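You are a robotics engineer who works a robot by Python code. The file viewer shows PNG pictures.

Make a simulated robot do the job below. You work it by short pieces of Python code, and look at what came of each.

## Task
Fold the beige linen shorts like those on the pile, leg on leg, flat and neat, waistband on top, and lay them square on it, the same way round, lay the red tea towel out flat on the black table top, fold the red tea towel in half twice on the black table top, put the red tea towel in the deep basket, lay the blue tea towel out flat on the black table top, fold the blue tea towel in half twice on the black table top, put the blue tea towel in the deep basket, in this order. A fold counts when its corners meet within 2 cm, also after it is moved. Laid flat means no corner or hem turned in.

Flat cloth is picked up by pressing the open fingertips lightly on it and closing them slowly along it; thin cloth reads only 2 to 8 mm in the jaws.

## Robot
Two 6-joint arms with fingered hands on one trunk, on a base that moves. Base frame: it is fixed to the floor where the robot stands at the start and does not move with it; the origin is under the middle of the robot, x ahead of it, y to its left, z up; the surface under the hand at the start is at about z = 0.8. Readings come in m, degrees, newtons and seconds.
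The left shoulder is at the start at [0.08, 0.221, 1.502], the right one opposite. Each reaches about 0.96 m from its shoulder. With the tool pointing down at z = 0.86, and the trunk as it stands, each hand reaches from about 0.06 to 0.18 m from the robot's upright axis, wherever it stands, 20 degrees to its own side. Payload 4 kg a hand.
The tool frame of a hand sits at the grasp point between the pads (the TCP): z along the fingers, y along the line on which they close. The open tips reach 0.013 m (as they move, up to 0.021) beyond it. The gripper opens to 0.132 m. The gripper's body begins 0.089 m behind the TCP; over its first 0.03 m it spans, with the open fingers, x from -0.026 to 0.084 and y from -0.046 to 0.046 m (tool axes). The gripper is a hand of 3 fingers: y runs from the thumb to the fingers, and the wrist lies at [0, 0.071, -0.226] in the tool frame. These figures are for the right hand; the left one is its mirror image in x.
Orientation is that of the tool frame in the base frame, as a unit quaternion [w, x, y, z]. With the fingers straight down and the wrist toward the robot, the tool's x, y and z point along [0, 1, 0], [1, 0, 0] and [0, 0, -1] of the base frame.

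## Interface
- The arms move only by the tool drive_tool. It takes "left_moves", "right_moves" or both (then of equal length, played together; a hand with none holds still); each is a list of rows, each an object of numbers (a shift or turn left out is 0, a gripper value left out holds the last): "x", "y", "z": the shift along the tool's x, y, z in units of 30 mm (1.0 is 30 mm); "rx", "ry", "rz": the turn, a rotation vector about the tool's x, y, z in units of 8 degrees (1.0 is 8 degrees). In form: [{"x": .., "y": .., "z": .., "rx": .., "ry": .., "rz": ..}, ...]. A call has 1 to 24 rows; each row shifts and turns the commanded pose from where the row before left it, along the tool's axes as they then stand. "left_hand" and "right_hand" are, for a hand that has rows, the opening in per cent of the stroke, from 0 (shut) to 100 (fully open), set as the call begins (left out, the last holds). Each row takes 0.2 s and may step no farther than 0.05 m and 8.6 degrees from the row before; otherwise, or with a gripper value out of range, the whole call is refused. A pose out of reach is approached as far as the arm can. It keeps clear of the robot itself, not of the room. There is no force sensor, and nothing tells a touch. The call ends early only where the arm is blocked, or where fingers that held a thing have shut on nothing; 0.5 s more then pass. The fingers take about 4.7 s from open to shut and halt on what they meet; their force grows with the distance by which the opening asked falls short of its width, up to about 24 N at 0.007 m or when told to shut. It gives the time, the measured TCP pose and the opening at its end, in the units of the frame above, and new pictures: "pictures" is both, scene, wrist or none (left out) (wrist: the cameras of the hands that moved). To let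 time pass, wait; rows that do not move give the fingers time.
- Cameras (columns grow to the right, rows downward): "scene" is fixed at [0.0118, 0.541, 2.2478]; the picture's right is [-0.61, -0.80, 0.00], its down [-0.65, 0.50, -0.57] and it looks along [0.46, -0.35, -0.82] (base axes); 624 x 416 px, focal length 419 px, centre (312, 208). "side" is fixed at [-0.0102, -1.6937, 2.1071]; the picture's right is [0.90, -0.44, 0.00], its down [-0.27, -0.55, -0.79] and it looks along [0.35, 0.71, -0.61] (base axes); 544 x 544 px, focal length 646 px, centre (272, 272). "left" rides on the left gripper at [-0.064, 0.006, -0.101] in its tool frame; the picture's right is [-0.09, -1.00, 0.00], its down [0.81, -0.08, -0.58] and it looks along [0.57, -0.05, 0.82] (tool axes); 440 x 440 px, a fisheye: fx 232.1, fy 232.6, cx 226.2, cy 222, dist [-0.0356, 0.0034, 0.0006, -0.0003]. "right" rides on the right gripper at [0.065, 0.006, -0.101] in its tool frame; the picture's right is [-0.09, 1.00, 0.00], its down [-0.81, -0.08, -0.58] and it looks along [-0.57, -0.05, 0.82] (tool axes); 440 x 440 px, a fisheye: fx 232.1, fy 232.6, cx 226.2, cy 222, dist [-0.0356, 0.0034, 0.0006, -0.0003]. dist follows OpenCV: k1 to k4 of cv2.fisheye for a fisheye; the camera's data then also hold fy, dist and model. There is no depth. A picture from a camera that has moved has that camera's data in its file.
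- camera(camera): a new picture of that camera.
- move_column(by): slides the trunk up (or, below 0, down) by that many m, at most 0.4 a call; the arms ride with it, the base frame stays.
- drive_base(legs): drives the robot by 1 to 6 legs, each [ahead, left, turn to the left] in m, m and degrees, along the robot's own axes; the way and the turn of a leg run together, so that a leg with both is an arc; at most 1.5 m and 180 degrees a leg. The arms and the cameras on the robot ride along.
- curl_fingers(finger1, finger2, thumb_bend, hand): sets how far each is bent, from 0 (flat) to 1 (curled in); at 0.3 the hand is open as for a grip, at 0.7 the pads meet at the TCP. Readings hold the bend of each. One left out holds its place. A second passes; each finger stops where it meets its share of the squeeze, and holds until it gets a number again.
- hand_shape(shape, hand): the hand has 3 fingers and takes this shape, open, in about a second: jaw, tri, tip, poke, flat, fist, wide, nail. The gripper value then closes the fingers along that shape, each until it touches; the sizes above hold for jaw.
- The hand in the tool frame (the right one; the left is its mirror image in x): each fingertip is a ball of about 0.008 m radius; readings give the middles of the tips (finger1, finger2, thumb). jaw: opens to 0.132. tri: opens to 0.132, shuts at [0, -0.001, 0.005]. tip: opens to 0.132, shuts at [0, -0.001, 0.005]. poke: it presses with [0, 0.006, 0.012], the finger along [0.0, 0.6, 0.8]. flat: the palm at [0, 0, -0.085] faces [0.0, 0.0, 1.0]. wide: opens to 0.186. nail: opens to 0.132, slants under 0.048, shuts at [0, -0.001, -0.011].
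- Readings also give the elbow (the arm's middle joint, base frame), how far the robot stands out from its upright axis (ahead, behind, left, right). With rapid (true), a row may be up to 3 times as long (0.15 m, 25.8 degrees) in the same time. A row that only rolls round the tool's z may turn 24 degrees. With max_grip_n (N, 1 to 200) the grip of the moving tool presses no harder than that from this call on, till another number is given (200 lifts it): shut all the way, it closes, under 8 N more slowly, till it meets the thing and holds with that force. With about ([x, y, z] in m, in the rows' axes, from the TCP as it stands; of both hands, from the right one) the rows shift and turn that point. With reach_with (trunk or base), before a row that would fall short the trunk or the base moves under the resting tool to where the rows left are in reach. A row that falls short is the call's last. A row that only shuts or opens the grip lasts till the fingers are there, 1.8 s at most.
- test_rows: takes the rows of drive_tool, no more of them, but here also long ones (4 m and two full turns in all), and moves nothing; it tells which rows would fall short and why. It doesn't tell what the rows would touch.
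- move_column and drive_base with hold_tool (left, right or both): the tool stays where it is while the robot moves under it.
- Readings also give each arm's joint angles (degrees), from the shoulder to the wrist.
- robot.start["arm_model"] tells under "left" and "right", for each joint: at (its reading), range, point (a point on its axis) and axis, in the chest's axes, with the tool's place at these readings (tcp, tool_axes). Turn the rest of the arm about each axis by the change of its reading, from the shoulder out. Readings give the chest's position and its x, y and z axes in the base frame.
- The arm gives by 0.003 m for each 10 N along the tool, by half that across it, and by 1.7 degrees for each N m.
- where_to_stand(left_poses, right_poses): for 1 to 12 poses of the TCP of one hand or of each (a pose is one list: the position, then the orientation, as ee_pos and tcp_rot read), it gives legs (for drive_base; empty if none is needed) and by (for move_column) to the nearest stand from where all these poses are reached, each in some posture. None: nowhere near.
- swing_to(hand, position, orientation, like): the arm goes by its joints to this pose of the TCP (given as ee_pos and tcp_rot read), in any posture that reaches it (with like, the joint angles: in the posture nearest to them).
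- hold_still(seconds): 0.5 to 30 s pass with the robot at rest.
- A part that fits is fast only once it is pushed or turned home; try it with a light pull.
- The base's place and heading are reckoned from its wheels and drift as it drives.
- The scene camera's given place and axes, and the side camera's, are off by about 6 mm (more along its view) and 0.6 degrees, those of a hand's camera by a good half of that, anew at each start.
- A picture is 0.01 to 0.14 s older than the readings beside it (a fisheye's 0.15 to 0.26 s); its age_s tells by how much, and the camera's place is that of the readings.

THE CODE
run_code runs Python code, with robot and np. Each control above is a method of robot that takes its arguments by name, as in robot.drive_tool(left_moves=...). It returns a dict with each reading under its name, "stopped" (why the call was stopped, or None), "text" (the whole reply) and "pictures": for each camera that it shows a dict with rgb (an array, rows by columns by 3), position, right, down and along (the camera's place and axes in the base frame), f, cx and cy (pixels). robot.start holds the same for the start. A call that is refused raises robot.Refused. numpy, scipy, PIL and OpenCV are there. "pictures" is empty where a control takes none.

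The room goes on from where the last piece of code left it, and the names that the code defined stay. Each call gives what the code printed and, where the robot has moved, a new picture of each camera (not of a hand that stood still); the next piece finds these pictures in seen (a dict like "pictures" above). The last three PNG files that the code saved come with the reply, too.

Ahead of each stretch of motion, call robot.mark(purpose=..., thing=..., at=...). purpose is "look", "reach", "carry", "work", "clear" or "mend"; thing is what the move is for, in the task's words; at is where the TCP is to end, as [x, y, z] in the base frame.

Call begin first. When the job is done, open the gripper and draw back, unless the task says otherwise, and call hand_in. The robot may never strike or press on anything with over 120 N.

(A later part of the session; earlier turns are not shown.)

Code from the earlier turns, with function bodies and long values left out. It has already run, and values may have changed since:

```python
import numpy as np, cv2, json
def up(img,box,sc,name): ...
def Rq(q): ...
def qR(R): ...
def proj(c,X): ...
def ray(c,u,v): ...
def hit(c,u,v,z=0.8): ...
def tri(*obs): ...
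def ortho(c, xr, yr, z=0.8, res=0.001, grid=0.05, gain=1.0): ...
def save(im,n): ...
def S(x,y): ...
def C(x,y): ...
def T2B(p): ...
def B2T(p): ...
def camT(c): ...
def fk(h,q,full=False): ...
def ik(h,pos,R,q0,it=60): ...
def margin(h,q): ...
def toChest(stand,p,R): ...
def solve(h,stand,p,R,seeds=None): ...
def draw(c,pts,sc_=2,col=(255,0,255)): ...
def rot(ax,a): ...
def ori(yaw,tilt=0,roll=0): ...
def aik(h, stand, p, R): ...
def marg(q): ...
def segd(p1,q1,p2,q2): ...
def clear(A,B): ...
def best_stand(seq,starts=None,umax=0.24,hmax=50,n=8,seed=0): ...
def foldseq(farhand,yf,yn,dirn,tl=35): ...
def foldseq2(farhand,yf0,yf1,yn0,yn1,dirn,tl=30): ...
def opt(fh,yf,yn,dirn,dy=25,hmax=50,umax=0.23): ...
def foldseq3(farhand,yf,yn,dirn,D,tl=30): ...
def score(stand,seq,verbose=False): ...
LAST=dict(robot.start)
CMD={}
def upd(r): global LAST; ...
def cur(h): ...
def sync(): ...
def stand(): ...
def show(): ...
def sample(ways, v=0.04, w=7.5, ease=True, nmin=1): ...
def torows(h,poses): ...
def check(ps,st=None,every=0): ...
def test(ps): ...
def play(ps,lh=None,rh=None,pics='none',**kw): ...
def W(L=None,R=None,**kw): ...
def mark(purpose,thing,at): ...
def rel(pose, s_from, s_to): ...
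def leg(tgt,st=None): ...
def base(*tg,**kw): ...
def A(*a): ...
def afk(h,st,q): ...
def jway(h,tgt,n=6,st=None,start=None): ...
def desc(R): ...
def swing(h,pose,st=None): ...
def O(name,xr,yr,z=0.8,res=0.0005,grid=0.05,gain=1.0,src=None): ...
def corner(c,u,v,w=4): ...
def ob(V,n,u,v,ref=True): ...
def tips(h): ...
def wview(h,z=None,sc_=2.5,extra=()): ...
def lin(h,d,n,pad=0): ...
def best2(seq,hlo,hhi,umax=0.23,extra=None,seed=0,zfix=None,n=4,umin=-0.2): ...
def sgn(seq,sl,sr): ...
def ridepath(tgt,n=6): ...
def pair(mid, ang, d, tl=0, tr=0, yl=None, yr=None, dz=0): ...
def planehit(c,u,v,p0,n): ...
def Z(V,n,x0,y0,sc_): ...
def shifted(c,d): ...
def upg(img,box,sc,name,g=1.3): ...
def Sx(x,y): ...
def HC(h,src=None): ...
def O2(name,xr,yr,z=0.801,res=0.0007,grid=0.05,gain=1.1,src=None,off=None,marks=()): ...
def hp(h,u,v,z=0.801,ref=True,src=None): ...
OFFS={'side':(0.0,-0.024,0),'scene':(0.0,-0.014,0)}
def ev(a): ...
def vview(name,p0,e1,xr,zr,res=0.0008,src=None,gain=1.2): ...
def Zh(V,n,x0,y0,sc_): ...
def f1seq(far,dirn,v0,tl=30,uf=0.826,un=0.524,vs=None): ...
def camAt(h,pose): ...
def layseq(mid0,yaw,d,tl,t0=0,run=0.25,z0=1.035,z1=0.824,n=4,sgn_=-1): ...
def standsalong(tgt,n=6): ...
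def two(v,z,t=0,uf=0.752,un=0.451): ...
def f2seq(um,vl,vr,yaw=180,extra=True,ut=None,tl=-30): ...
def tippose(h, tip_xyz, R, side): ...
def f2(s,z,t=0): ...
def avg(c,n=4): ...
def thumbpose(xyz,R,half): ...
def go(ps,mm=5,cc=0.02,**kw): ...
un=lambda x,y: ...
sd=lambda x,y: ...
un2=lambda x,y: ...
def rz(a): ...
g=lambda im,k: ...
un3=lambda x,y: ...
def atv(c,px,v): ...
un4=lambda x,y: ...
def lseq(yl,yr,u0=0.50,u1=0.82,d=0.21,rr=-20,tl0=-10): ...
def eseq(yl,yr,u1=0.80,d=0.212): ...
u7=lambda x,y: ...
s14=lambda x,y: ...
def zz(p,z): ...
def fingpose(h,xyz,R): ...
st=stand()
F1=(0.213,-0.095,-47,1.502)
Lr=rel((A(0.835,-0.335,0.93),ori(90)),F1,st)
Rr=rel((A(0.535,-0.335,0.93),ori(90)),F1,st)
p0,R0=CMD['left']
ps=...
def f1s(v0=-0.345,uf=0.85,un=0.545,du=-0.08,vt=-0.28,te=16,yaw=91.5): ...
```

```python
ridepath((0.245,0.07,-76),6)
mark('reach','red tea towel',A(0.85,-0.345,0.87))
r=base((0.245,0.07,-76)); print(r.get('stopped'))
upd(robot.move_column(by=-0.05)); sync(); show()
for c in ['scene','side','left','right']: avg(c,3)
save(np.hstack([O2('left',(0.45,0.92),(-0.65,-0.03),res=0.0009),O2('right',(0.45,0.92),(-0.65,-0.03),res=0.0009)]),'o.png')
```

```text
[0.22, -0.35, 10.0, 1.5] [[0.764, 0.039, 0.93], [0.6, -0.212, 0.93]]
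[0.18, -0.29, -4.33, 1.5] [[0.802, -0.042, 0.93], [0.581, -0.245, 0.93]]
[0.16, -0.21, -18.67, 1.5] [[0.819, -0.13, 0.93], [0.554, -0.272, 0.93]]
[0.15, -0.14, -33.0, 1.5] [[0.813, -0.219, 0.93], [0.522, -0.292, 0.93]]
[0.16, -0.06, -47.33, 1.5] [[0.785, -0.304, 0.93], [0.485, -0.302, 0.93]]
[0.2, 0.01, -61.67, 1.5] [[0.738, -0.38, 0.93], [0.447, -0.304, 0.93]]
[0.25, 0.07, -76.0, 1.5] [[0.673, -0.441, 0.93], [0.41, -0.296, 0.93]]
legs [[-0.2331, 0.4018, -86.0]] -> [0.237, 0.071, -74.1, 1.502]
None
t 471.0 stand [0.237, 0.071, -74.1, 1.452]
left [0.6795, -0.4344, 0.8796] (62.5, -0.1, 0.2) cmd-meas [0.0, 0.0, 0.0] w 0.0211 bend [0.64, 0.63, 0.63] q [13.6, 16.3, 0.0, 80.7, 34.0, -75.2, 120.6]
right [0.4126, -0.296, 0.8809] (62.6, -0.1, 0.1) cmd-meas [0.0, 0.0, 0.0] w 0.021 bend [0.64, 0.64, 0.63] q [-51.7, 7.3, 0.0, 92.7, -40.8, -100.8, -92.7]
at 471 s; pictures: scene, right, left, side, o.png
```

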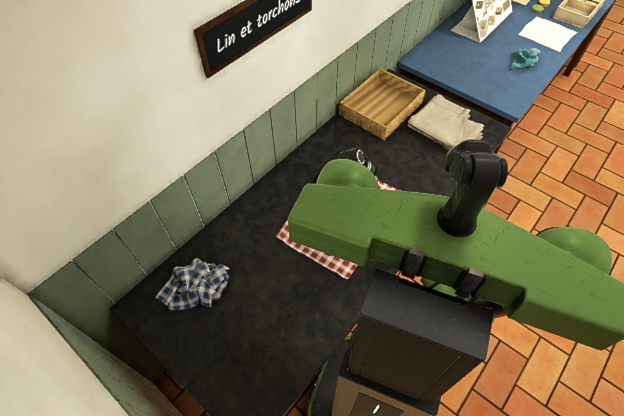

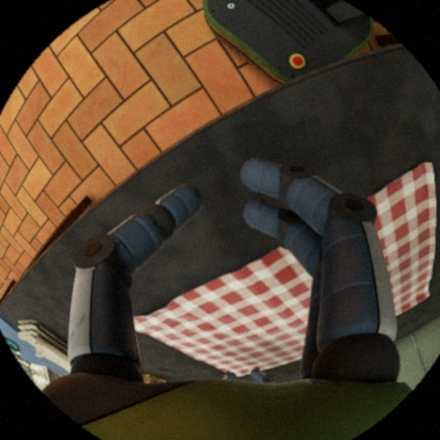

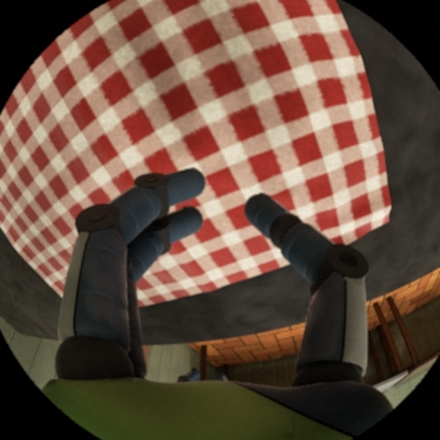

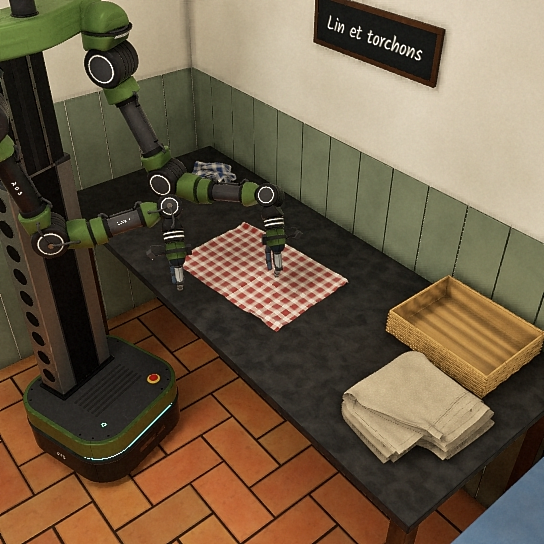

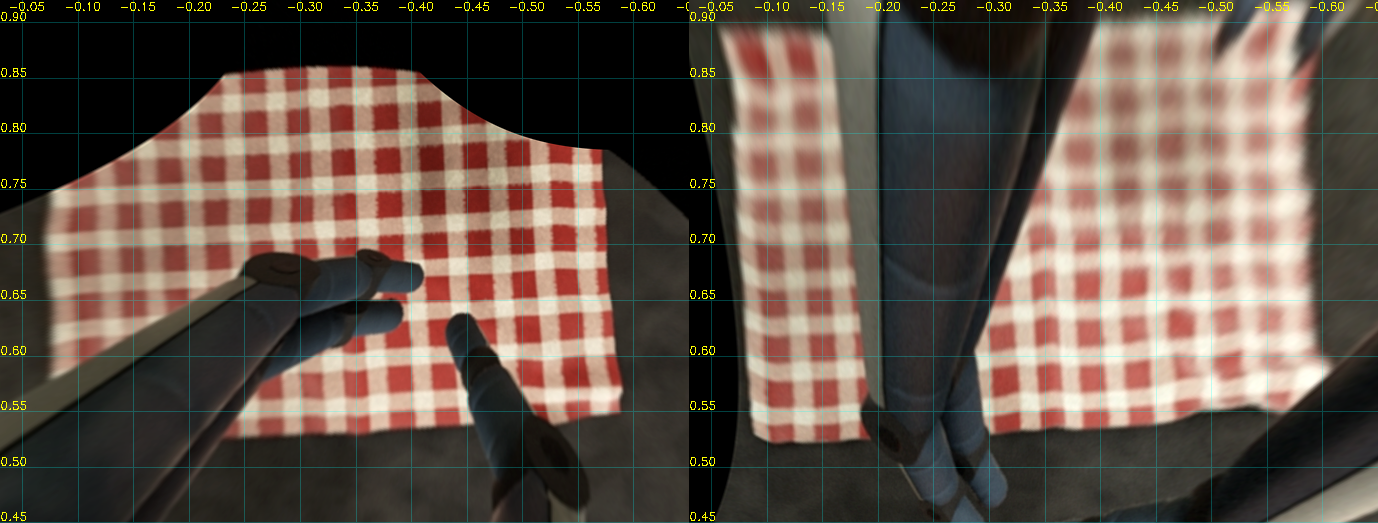

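```python
from scipy.ndimage import map_coordinates, gaussian_filter1d
def prof(c,img,P0,P1,n=None,wd=0.004):
    P0=np.array(P0);P1=np.array(P1); L=np.linalg.norm(P1-P0); n=n or int(L/0.0005)+1; t=np.linspace(0,1,n); e=(P1-P0)/L; nn=A(-e[1],e[0],0); out=0
    for o in np.linspace(-wd,wd,5):
        px=np.array([proj(c,P0+(P1-P0)*k+nn*o) for k in t]); out=out+np.stack([map_coordinates(img[...,ch].astype(float),[px[:,1],px[:,0]],order=1) for ch in range(3)],1)
    return t*L,out/5
def edges(s,rgb):
    r=gaussian_filter1d(rgb[:,1]/np.maximum(rgb[:,0],1),2); d=np.gradient(r); 
    from scipy.signal import find_peaks
    up_=find_peaks(d,height=d.max()*0.3,distance=50)[0]; dn=find_peaks(-d,height=-d.min()*0.3,distance=50)[0]
    b=gaussian_filter1d(rgb[:,0],2); db=np.gradient(b)
    return s[dn],s[up_],s[np.argmax(db[:80])],s[-80:][np.argmin(db[-80:])]
cl=HC('left'); avg('left',8)
for u0,u1 in [(0.724,0.742),(0.704,0.722)]:
    s,rgb=prof(cl,seen['left']['rgb'],(u0,-0.05,0.8025),(u1,-0.60,0.8025)); a,b,h0,h1=edges(s,rgb); print('red starts',(-0.05-a).round(4),'\nred ends',(-0.05-b).round(4),'hems',-0.05-h0,-0.05-h1)
save(O2('left',(0.50,0.88),(-0.62,-0.04),z=0.8025,res=0.0005),'o.png')
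```

```text
red starts [-0.1771 -0.2156 -0.2541 -0.2931 -0.3312 -0.3707 -0.4097 -0.4487 -0.4877
 -0.5258 -0.5643] 
red ends [-0.1971 -0.2366 -0.2751 -0.3126 -0.3517 -0.3922 -0.4307 -0.4702 -0.5087
 -0.5458 -0.5748] hems -0.07651418793746984 -0.5732800109923293
red starts [-0.2541 -0.2926 -0.3327 -0.3712 -0.4107 -0.4492 -0.4882 -0.5263 -0.5643] 
red ends [-0.1991 -0.2371 -0.2751 -0.3141 -0.3532 -0.3937 -0.4322 -0.4707 -0.5092
 -0.5463 -0.5768] hems -0.07401284945280287 -0.5742805463861961
at 471 s; pictures: o.png
```

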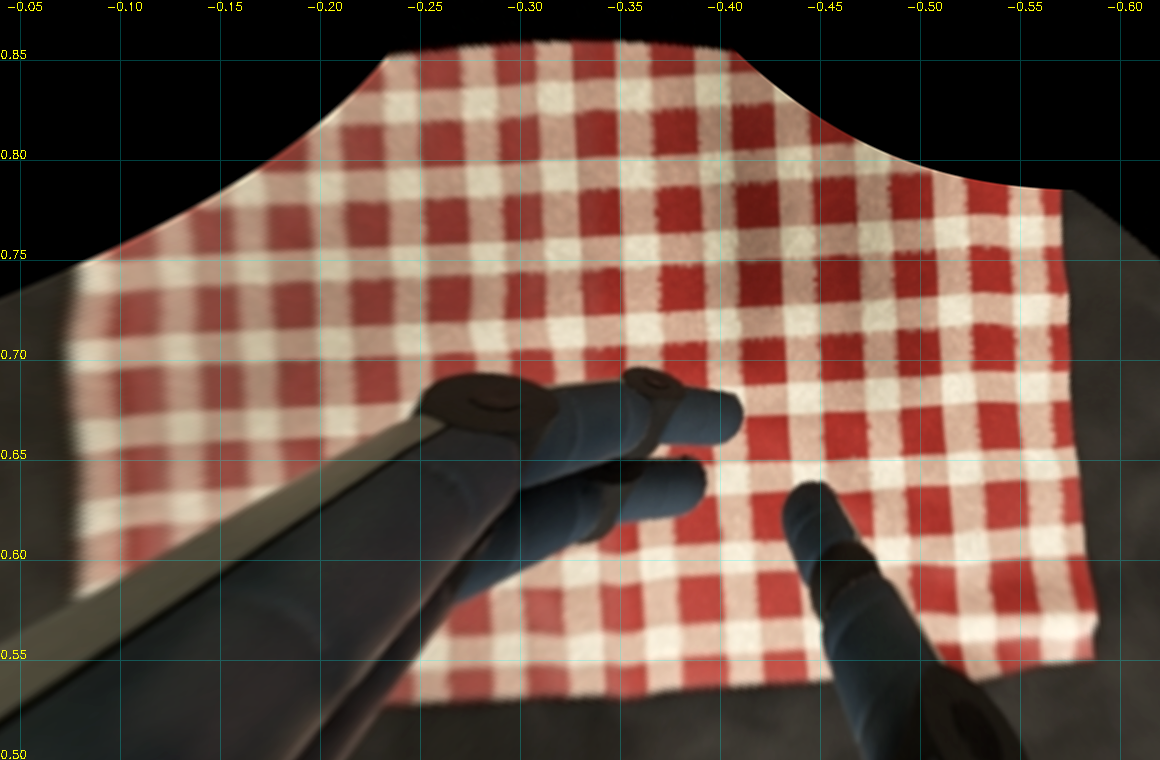

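```python
PF=A(0.852,-0.3205,0); PN=A(0.555,-0.337,0); YW=93
ps=W(L=[(zz(PF,0.845),ori(YW))],R=[(zz(PN,0.845),ori(YW))],v=0.025,w=6)
mark('reach','red tea towel',zz(PF,0.813))
go(ps,lh=17,rh=17)
avg('left',5); avg('right',5); show(); print(tips('left').round(4),tips('right').round(4))
a=O2('left',(0.79,0.92),(-0.42,-0.22),z=0.8025,res=0.00033,grid=0.01,marks=tips('left')); b=O2('right',(0.49,0.62),(-0.44,-0.24),z=0.8025,res=0.00033,grid=0.01,marks=tips('right'))
save(np.hstack([a,b]),'o.png')
```

```text
rows 10 margin (16.0, 'right', 0, [-52.0, 8.0, 91.0, -40.0, -99.0, -93.0]) clear (0.045, 0) jump 5 minj4 59
t 473.5 stand [0.237, 0.071, -74.1, 1.452]
left [0.851, -0.3199, 0.8449] (92.8, 0.2, 0.1) cmd-meas [1.0, -0.6, 0.1] w 0.0224 bend [0.63, 0.63, 0.63] q [35.2, 15.4, 0.0, 76.2, 31.5, -66.1, 125.3]
right [0.5549, -0.3375, 0.8439] (93.1, 0.1, 0.1) cmd-meas [0.1, 0.5, 1.1] w 0.0226 bend [0.63, 0.63, 0.63] q [-52.6, 26.4, 0.0, 59.4, -38.1, -71.2, -106.7]
[[ 0.8621 -0.3     0.8408]
 [ 0.8382 -0.3013  0.8401]
 [ 0.852  -0.3412  0.8404]] [[ 0.5421 -0.3197  0.8391]
 [ 0.5669 -0.318   0.8382]
 [ 0.5564 -0.3577  0.8393]]
at 474 s; pictures: scene, right, left, side, o.png
```

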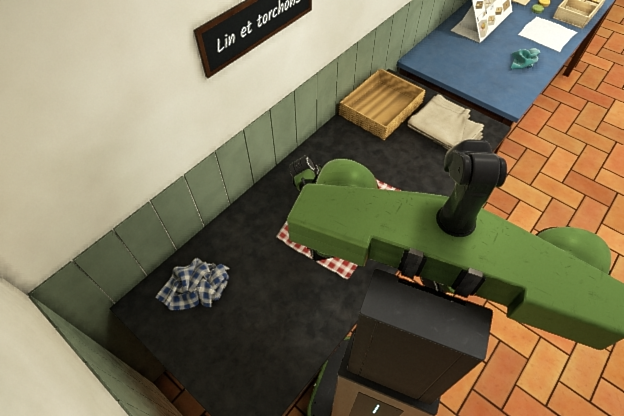

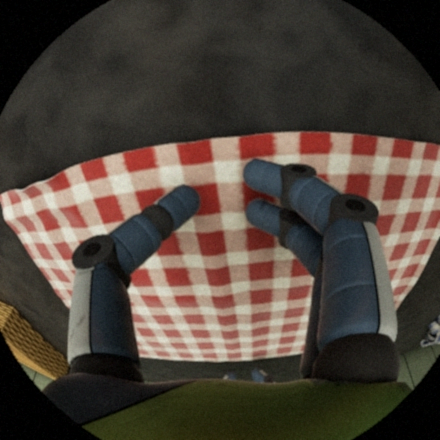

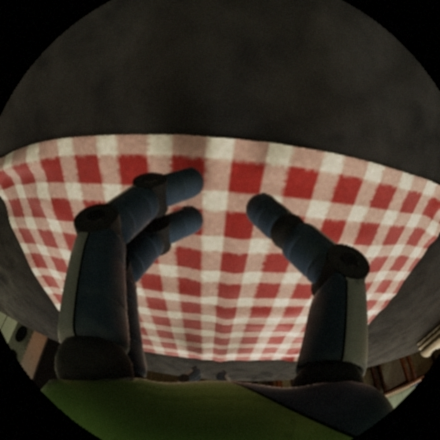

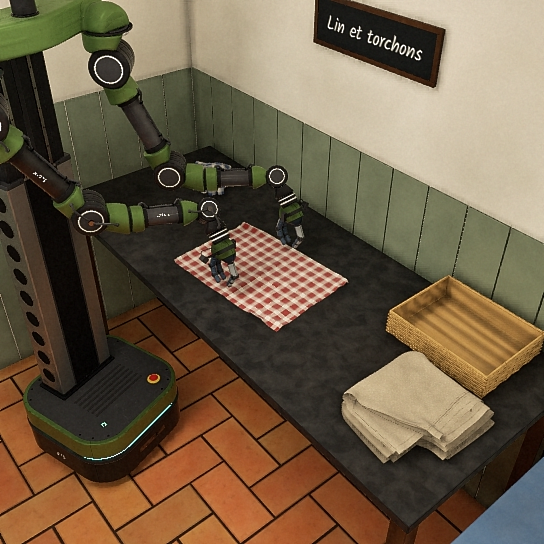

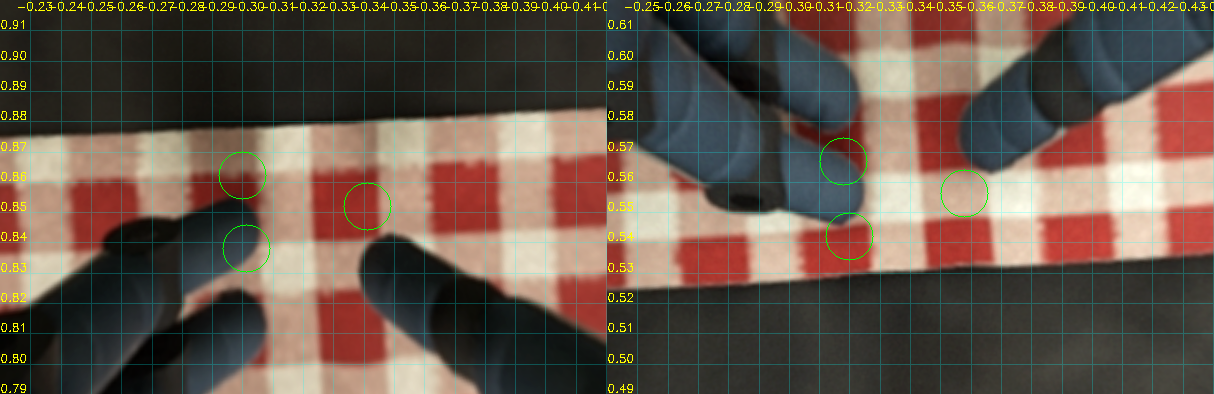

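```python
PF=A(0.8555,-0.3187,0); PN=A(0.555,-0.3372,0)
ps=W(L=[(zz(PF,0.825),ori(YW)),(zz(PF,0.813),ori(YW))],R=[(zz(PN,0.825),ori(YW)),(zz(PN,0.8138),ori(YW))],v=0.008)
go(ps); show()
mark('work','red tea towel',zz(PF,0.813))
go({h:lin(h,(0,0,0),7) for h in('left','right')},lh=0,rh=0,max_grip_n=12); show()
print(LAST['left_fingertips'],LAST['right_fingertips'])
avg('left',3); avg('right',3)
save(np.hstack([cv2.resize(g(seen[h]['rgb'],0.8)[110:290,130:310],None,fx=4,fy=4,interpolation=cv2.INTER_CUBIC) for h in('left','right')]),'o.png')
```

```text
rows 6 margin (36.7, 'right', 5, [-53.0, 28.0, 51.0, -40.0, -66.0, -102.0]) clear (0.081, 0) jump 2 minj4 51
t 475.1 stand [0.237, 0.071, -74.1, 1.453]
left [0.8552, -0.3185, 0.8149] (92.8, 0.2, -0.0) cmd-meas [0.3, -0.2, -1.9] w 0.0226 bend [0.63, 0.63, 0.63] q [35.6, 16.6, 0.0, 69.3, 33.1, -61.5, 121.6]
right [0.5556, -0.3378, 0.815] (93.0, 0.0, 0.1) cmd-meas [-0.6, 0.6, -1.2] w 0.0229 bend [0.64, 0.63, 0.63] q [-52.6, 28.2, 0.0, 51.5, -39.7, -66.3, -102.5]
rows 7 margin (36.6, 'right', 0, [-53.0, 28.0, 51.0, -40.0, -66.0, -102.0]) clear (0.085, 0) jump 0 minj4 51
t 478.3 stand [0.237, 0.071, -74.1, 1.452]
left [0.8553, -0.3186, 0.8148] (92.7, 0.2, 0.1) cmd-meas [0.2, -0.1, -1.8] w 0.0 bend [0.73, 0.71, 0.7] q [35.7, 16.8, 0.0, 69.1, 33.2, -61.6, 121.5]
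right [0.5568, -0.3383, 0.8154] (93.1, -0.1, -0.2) cmd-meas [-1.8, 1.1, -1.6] w 0.0 bend [0.71, 0.7, 0.7] q [-52.6, 28.3, 0.0, 51.4, -39.7, -66.1, -102.4]
[[-0.0119, 0.0009, 0.0025], [0.0119, 0.0065, 0.0057], [0.0001, -0.0061, 0.0041]] [[0.0124, 0.0062, 0.005], [-0.0122, 0.0076, 0.0038], [-0.0004, -0.009, 0.0038]]
at 478 s; pictures: scene, right, left, side, o.png
```

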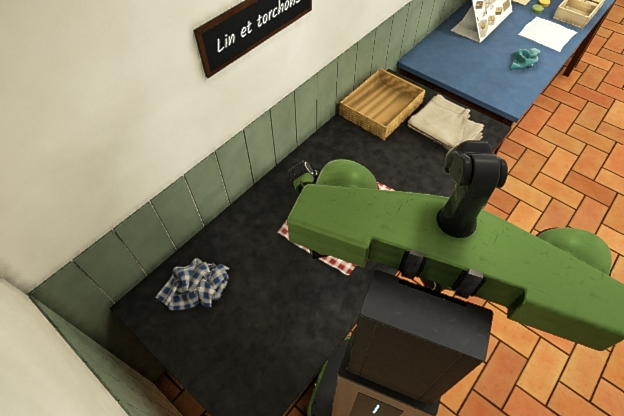

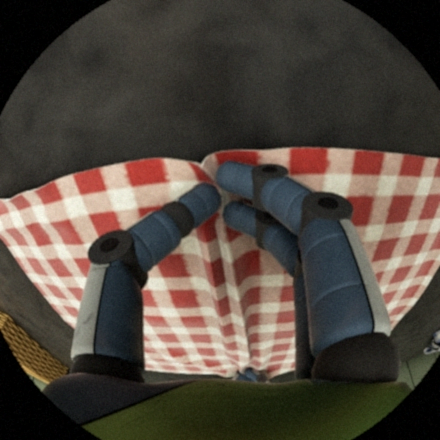

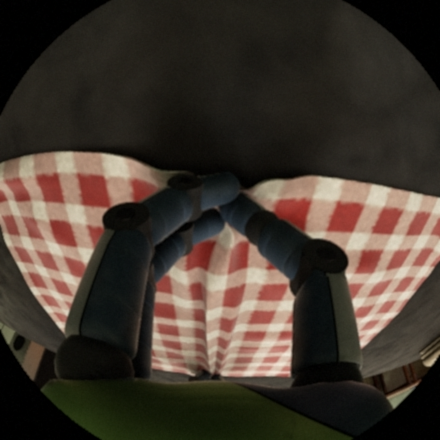

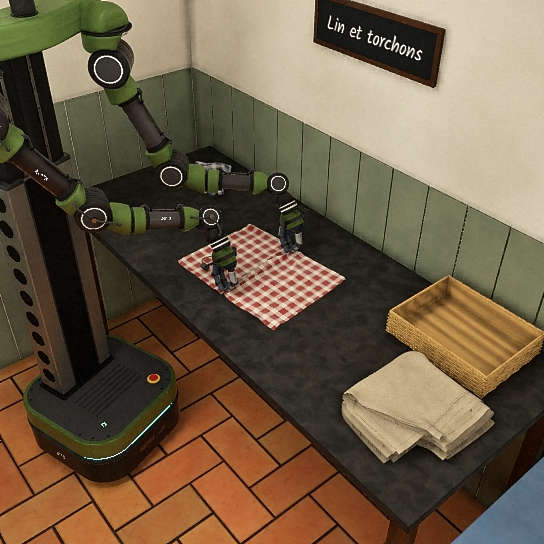

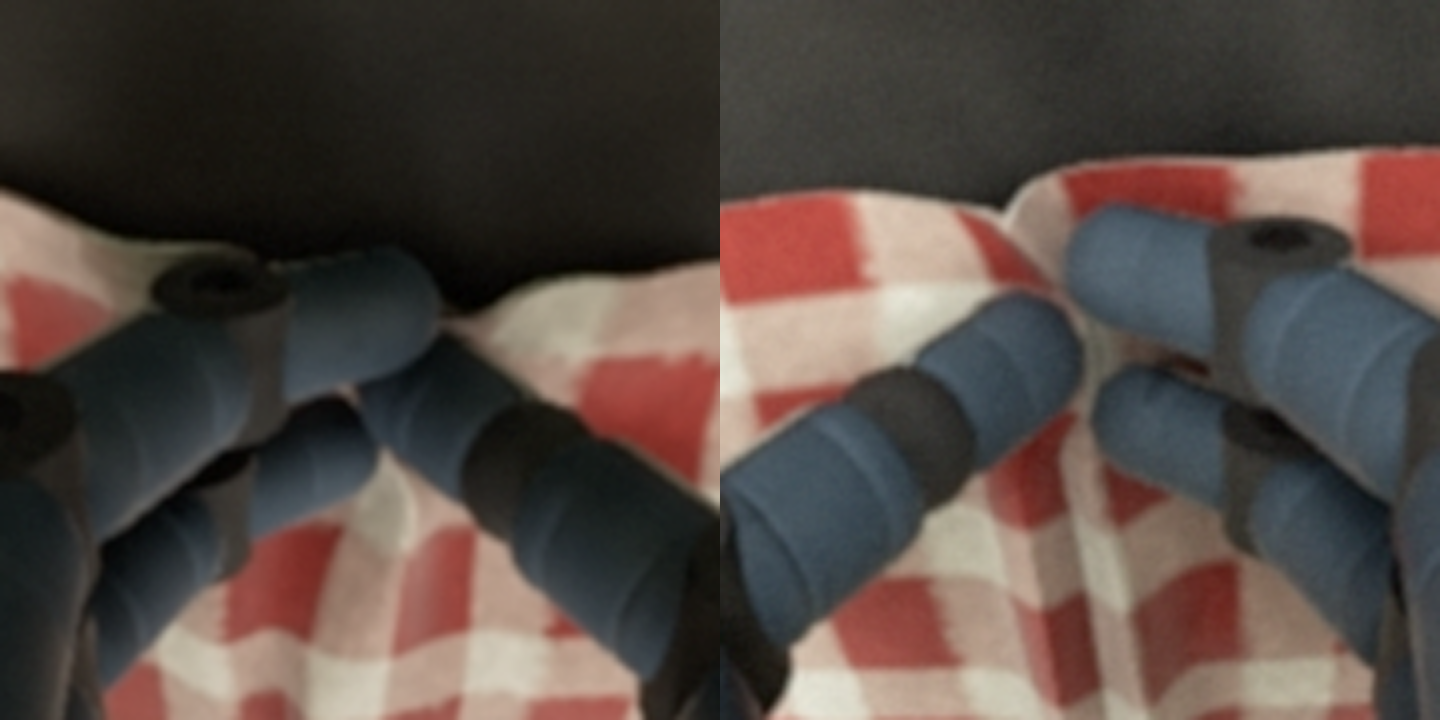

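```python
ps=W(L=[(zz(PF,0.855),ori(YW))],R=[(zz(PN,0.855),ori(YW))],v=0.01)
go(ps); show(); print(LAST['left_fingertips'],LAST['right_fingertips'])
avg('left',2); avg('right',2); avg('side',2)
save(np.hstack([cv2.resize(g(seen[h]['rgb'],0.8)[110:290,130:310],None,fx=4,fy=4,interpolation=cv2.INTER_CUBIC) for h in('left','right')]),'o.png')
up(seen['side']['rgb'],(160,200,360,340),5,'sd.png')
```

```text
rows 6 margin (38.0, 'right', 0, [-53.0, 28.0, 52.0, -39.0, -67.0, -103.0]) clear (0.082, 5) jump 2 minj4 52
t 480.1 stand [0.237, 0.071, -74.1, 1.452]
left [0.8547, -0.3187, 0.8546] (92.8, 0.2, -0.0) cmd-meas [0.8, 0.0, 0.4] w 0.0 bend [0.73, 0.7, 0.7] q [35.6, 15.7, 0.0, 77.5, 31.3, -67.6, 125.8]
right [0.5555, -0.3379, 0.8538] (93.0, 0.1, 0.1) cmd-meas [-0.5, 0.7, 1.2] w 0.0 bend [0.71, 0.71, 0.71] q [-52.6, 26.2, 0.0, 61.5, -37.8, -72.6, -107.8]
[[-0.0119, 0.0009, 0.0025], [0.0119, 0.0065, 0.0057], [0.0001, -0.0061, 0.0041]] [[0.0121, 0.0041, 0.0059], [-0.0119, 0.0063, 0.0055], [-0.0002, -0.0071, 0.0043]]
at 480 s; pictures: scene, right, left, side, o.png, sd.png
```

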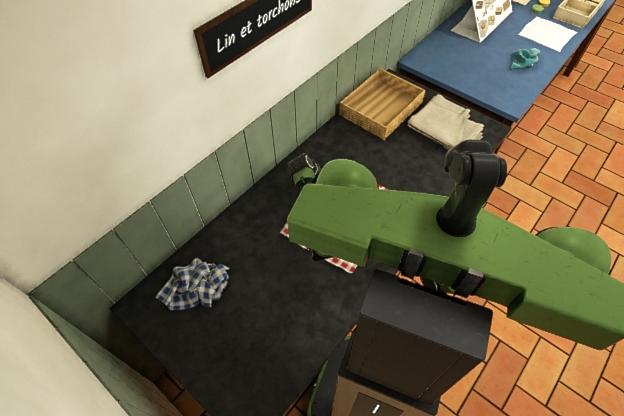

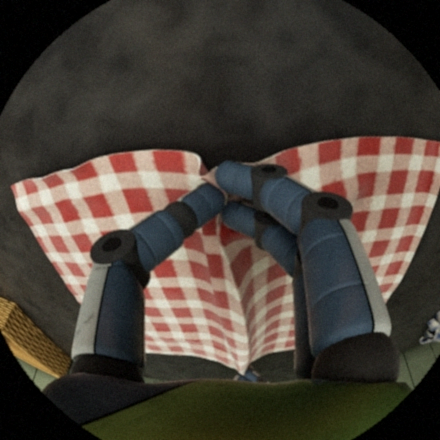

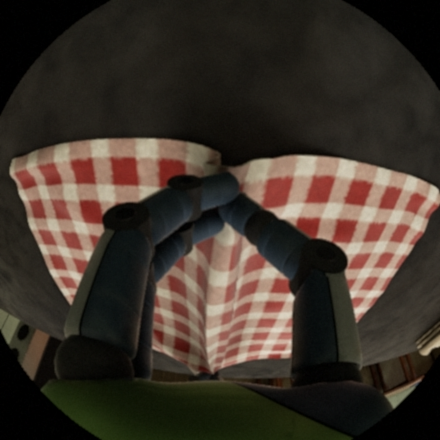

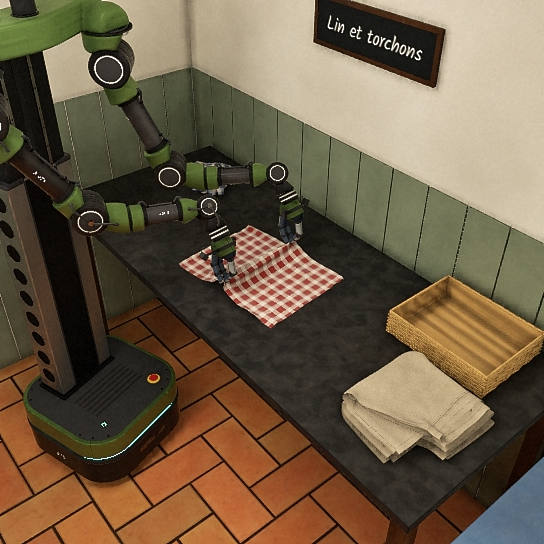

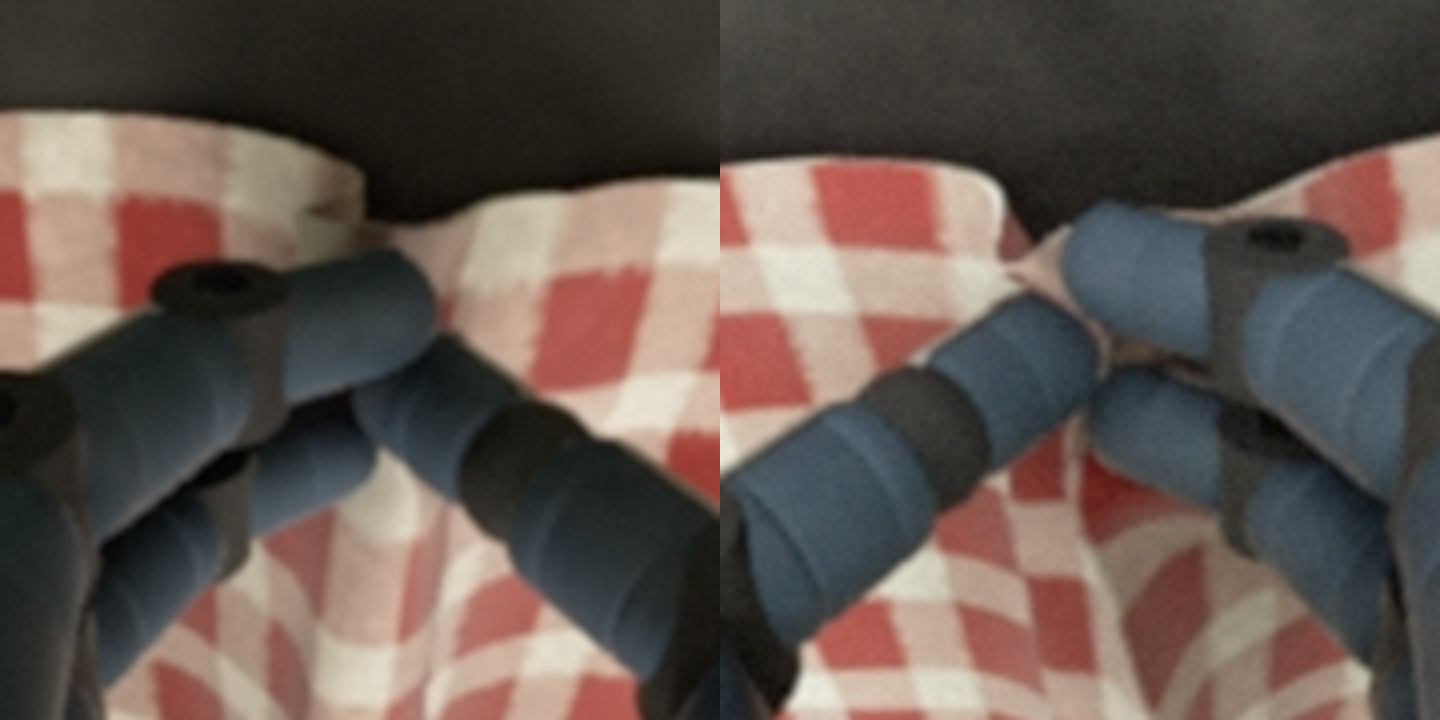

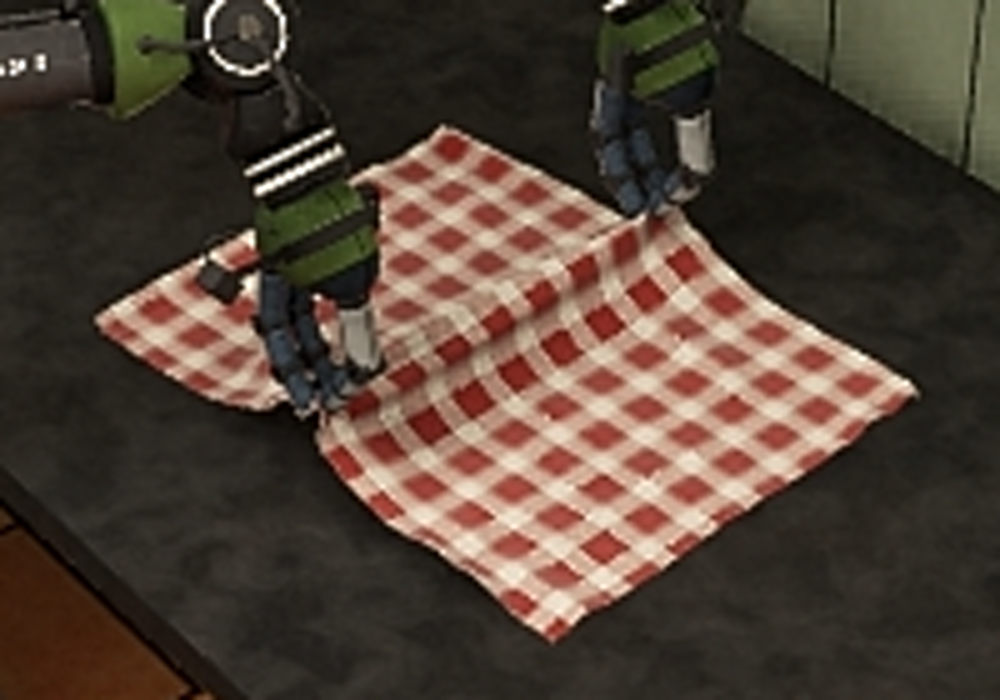

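```python
def P2(du,dv,z,t=0): return (PF+A(du,dv,z),ori(YW,t)),(PN+A(du,dv,z),ori(YW,t))
def W2(wps,**kw): return W(L=[w[0] for w in wps],R=[w[1] for w in wps],**kw)
ps=W2([P2(-0.02,0.03,0.96,-3),P2(-0.07,0.085,1.063,-8)],v=0.022)
mark('work','red tea towel',P2(-0.07,0.085,1.063)[0][0])
check(ps,every=4)
go(ps,cc=0.015); upd(robot.hold_still(seconds=0.6)); show(); print(LAST['left_fingertips'],LAST['right_fingertips'])
avg('left',2); avg('right',2); avg('side',3)
save(np.hstack([cv2.resize(g(seen[h]['rgb'],0.8)[60:330,110:330],None,fx=3,fy=3,interpolation=cv2.INTER_CUBIC) for h in('left','right')]),'o.png')
up(seen['side']['rgb'],(150,150,310,310),6,'sd.png')
```

```text
0 {'left': [36.0, 15.0, 79.0, 31.0, -69.0, 126.0], 'right': [-53.0, 25.0, 64.0, -38.0, -74.0, -108.0]} 0.08
4 {'left': [38.0, 11.0, 97.0, 32.0, -80.0, 132.0], 'right': [-55.0, 21.0, 83.0, -39.0, -86.0, -115.0]} 0.079
8 {'left': [41.0, 8.0, 113.0, 35.0, -90.0, 136.0], 'right': [-59.0, 18.0, 99.0, -43.0, -97.0, -121.0]} 0.075
12 {'left': [43.0, 5.0, 125.0, 38.0, -97.0, 140.0], 'right': [-63.0, 16.0, 110.0, -48.0, -105.0, -126.0]} 0.055
rows 13 margin (10.2, 'right', 12, [-63.0, 16.0, 110.0, -48.0, -105.0, -126.0]) clear (0.055, 12) jump 5 minj4 64
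rows 13 margin (10.2, 'right', 12, [-63.0, 16.0, 110.0, -48.0, -105.0, -126.0]) clear (0.055, 12) jump 5 minj4 64
t 483.9 stand [0.237, 0.071, -74.1, 1.452]
left [0.7849, -0.2338, 1.0631] (93.1, -8.0, -0.1) cmd-meas [0.6, 0.1, -0.1] w 0.0 bend [0.73, 0.7, 0.7] q [43.0, 5.3, 0.0, 125.7, 38.1, -96.8, 140.9]
right [0.4852, -0.2522, 1.0621] (93.0, -7.9, 0.0) cmd-meas [-0.2, 0.0, 0.9] w 0.0 bend [0.71, 0.71, 0.71] q [-63.3, 16.1, 0.0, 110.5, -48.2, -104.8, -126.3]
[[-0.0119, 0.0009, 0.0025], [0.0119, 0.0065, 0.0057], [0.0001, -0.0061, 0.0041]] [[0.0121, 0.0041, 0.0059], [-0.0119, 0.0063, 0.0055], [-0.0002, -0.0071, 0.0043]]
at 485 s; pictures: scene, right, left, side, o.png, sd.png
```

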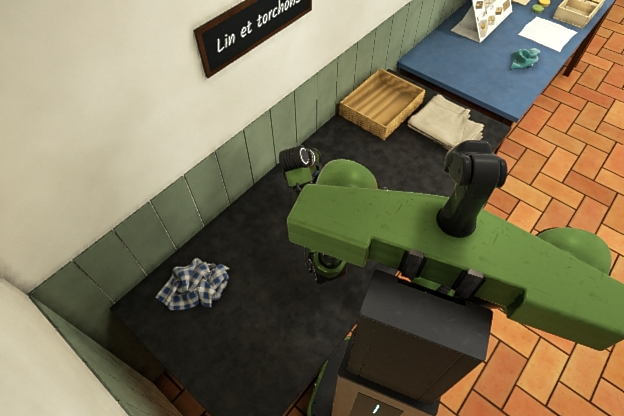

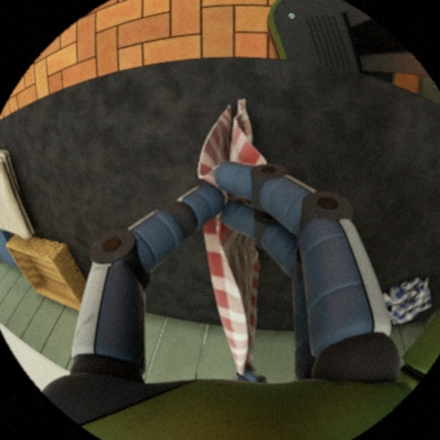

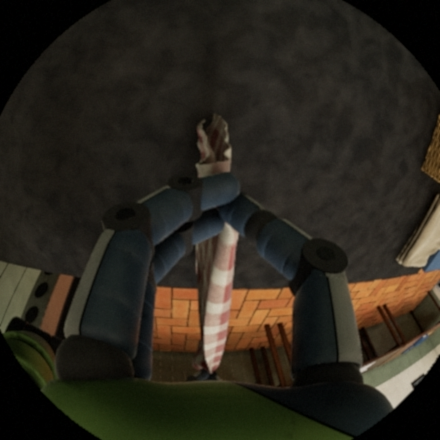

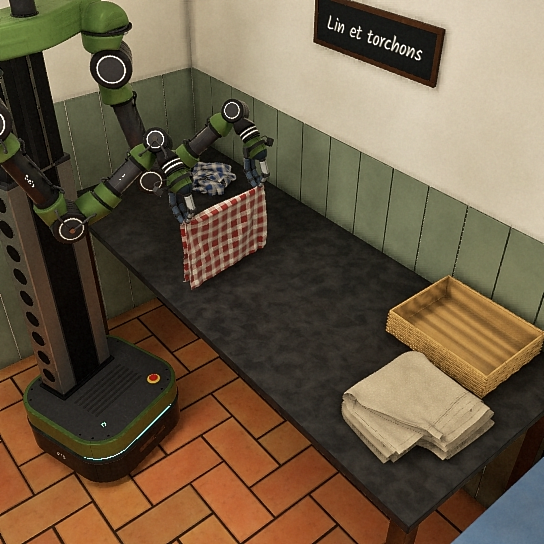

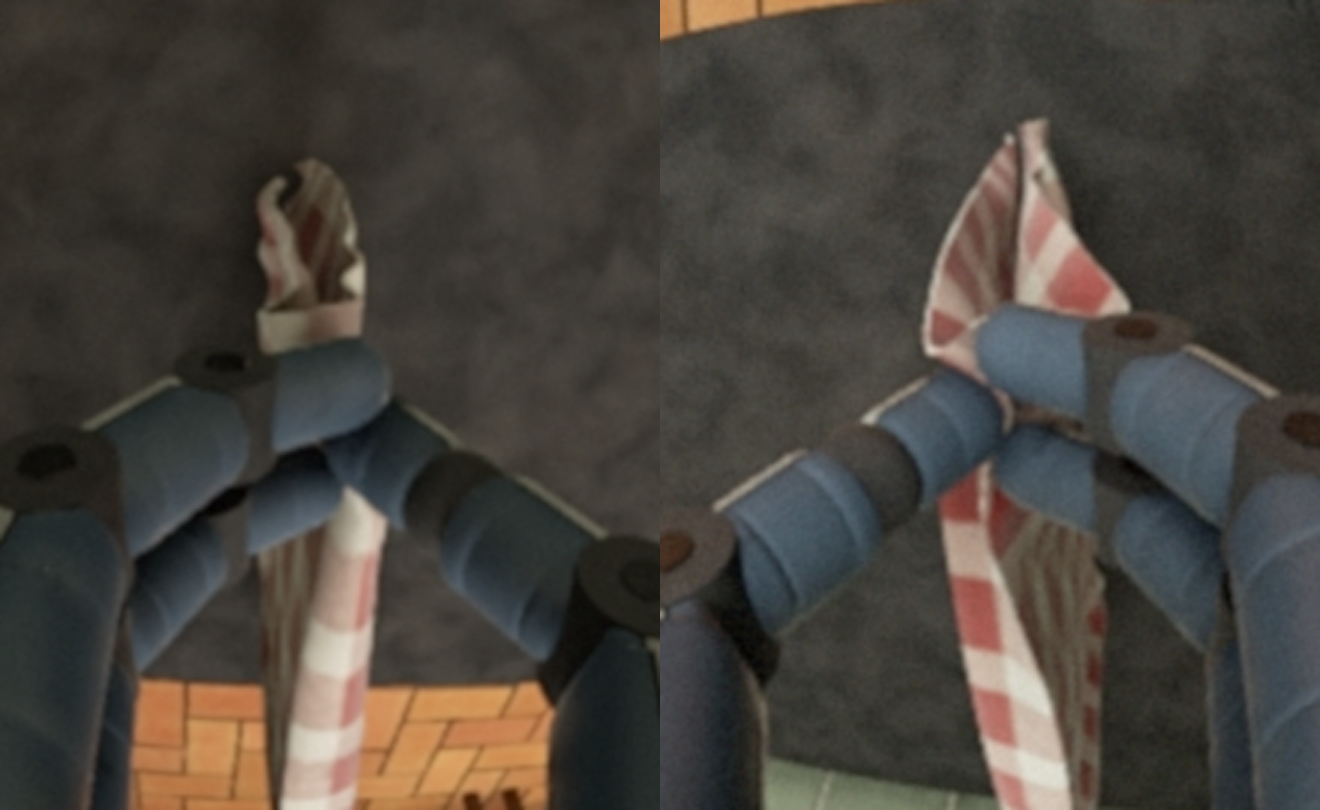

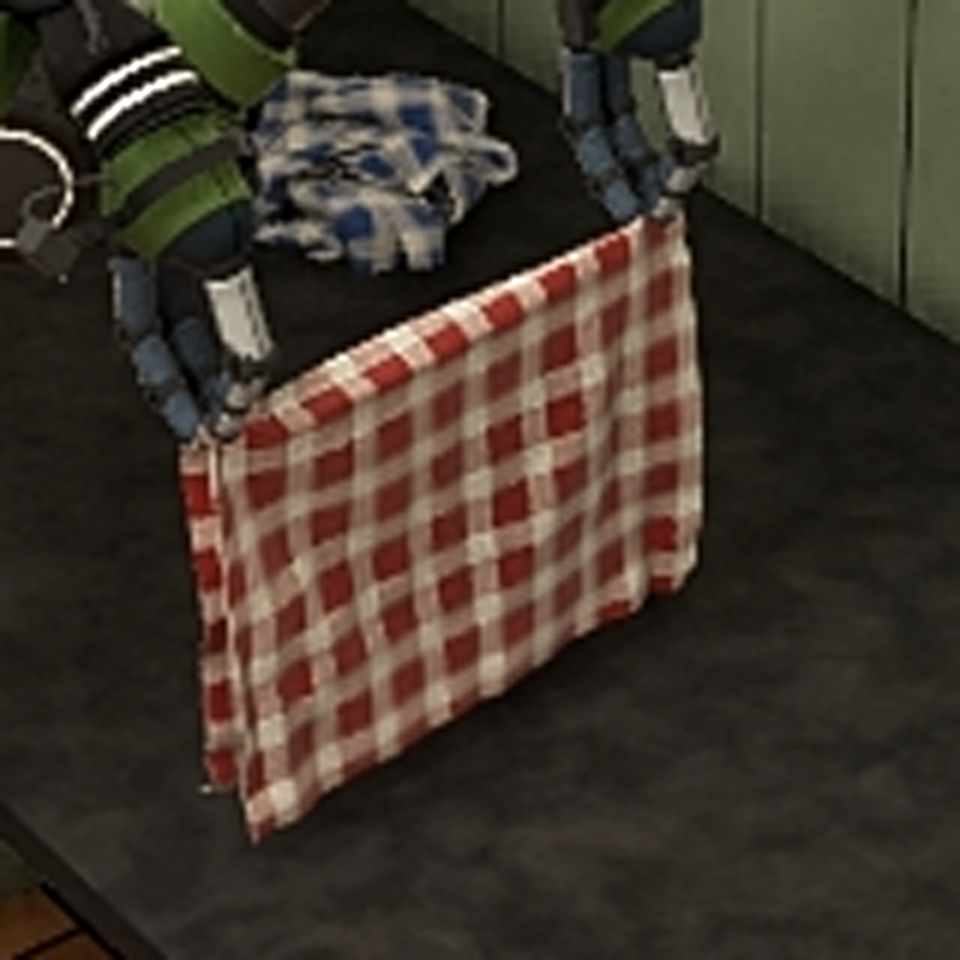

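```python
cs0=camT(seen['side']); cr=HC('right'); cl=HC('left')
# re-register the side camera on the two pinch points
obs=[(cur('right')[0]+A(0,0,-0.008),(150+212/6,150+432/6)),(cur('left')[0]+A(0,0,-0.008),(150+648/6,150+213/6))]
from scipy.optimize import least_squares
r=least_squares(lambda o:np.concatenate([proj(shifted(cs0,A(o[0],o[1],0)),X)-np.array(p) for X,p in obs]),[0.04,-0.02]); print(r.x,r.fun)
OFFS['side']=A(*r.x,0); cs=shifted(cs0,OFFS['side'])
print('NT',tri((cr,110+(1045-660)/3,60+120/3),(cs,150+207/6,150+790/6)))
print('NT2',tri((cr,110+(1020-660)/3,60+123/3),(cs,150+207/6,150+790/6)))
print('NB',tri((cr,110+(1012-660)/3,60+138/3),(cs,150+253/6,150+840/6)))
print('FB',tri((cl,110+310/3,60+160/3),(cs,150+685/6,150+585/6)))
```

```text
[ 0.05277311 -0.02621078] [-1.34380515 -1.00440307  1.45545333  0.91221911]
NT (array([ 0.45673225, -0.26398044,  0.84416884]), [0.002, 0.002])
NT2 (array([ 0.45468339, -0.27320269,  0.85182199]), [0.0007, 0.0007])
NB (array([ 0.46938123, -0.28338913,  0.81582449]), [0.0027, 0.0027])
FB (array([ 0.79608245, -0.24661893,  0.81547255]), [0.0032, 0.0032])
at 485 s; pictures: none, as the robot has not moved
```

```python
avg('right',8); avg('side',10); avg('left',8)
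up(g(seen['right']['rgb'],0.8),(190,85,280,190),9,'r.png')
up(g(seen['side']['rgb'],0.8),(170,210,230,300),11,'sd.png')
up(g(seen['left']['rgb'],0.7),(180,100,250,190),10,'l.png')
for z in (0.815,0.83,0.845): print(z,hit(cr,238.3,100,z).round(3),hit(cr,227.3,106,z).round(3),hit(cs,150+207/6,150+790/6,z).round(3),hit(cs,150+253/6,150+840/6,z).round(3))
```

```text
0.815 [ 0.458 -0.266  0.815] [ 0.467 -0.282  0.815] [ 0.477 -0.232  0.815] [ 0.473 -0.283  0.815]
0.83 [ 0.456 -0.265  0.83 ] [ 0.465 -0.28   0.83 ] [ 0.468 -0.249  0.83 ] [ 0.463 -0.299  0.83 ]
0.845 [ 0.455 -0.263  0.845] [ 0.463 -0.278  0.845] [ 0.458 -0.265  0.845] [ 0.454 -0.315  0.845]
at 486 s; pictures: r.png, sd.png, l.png
```

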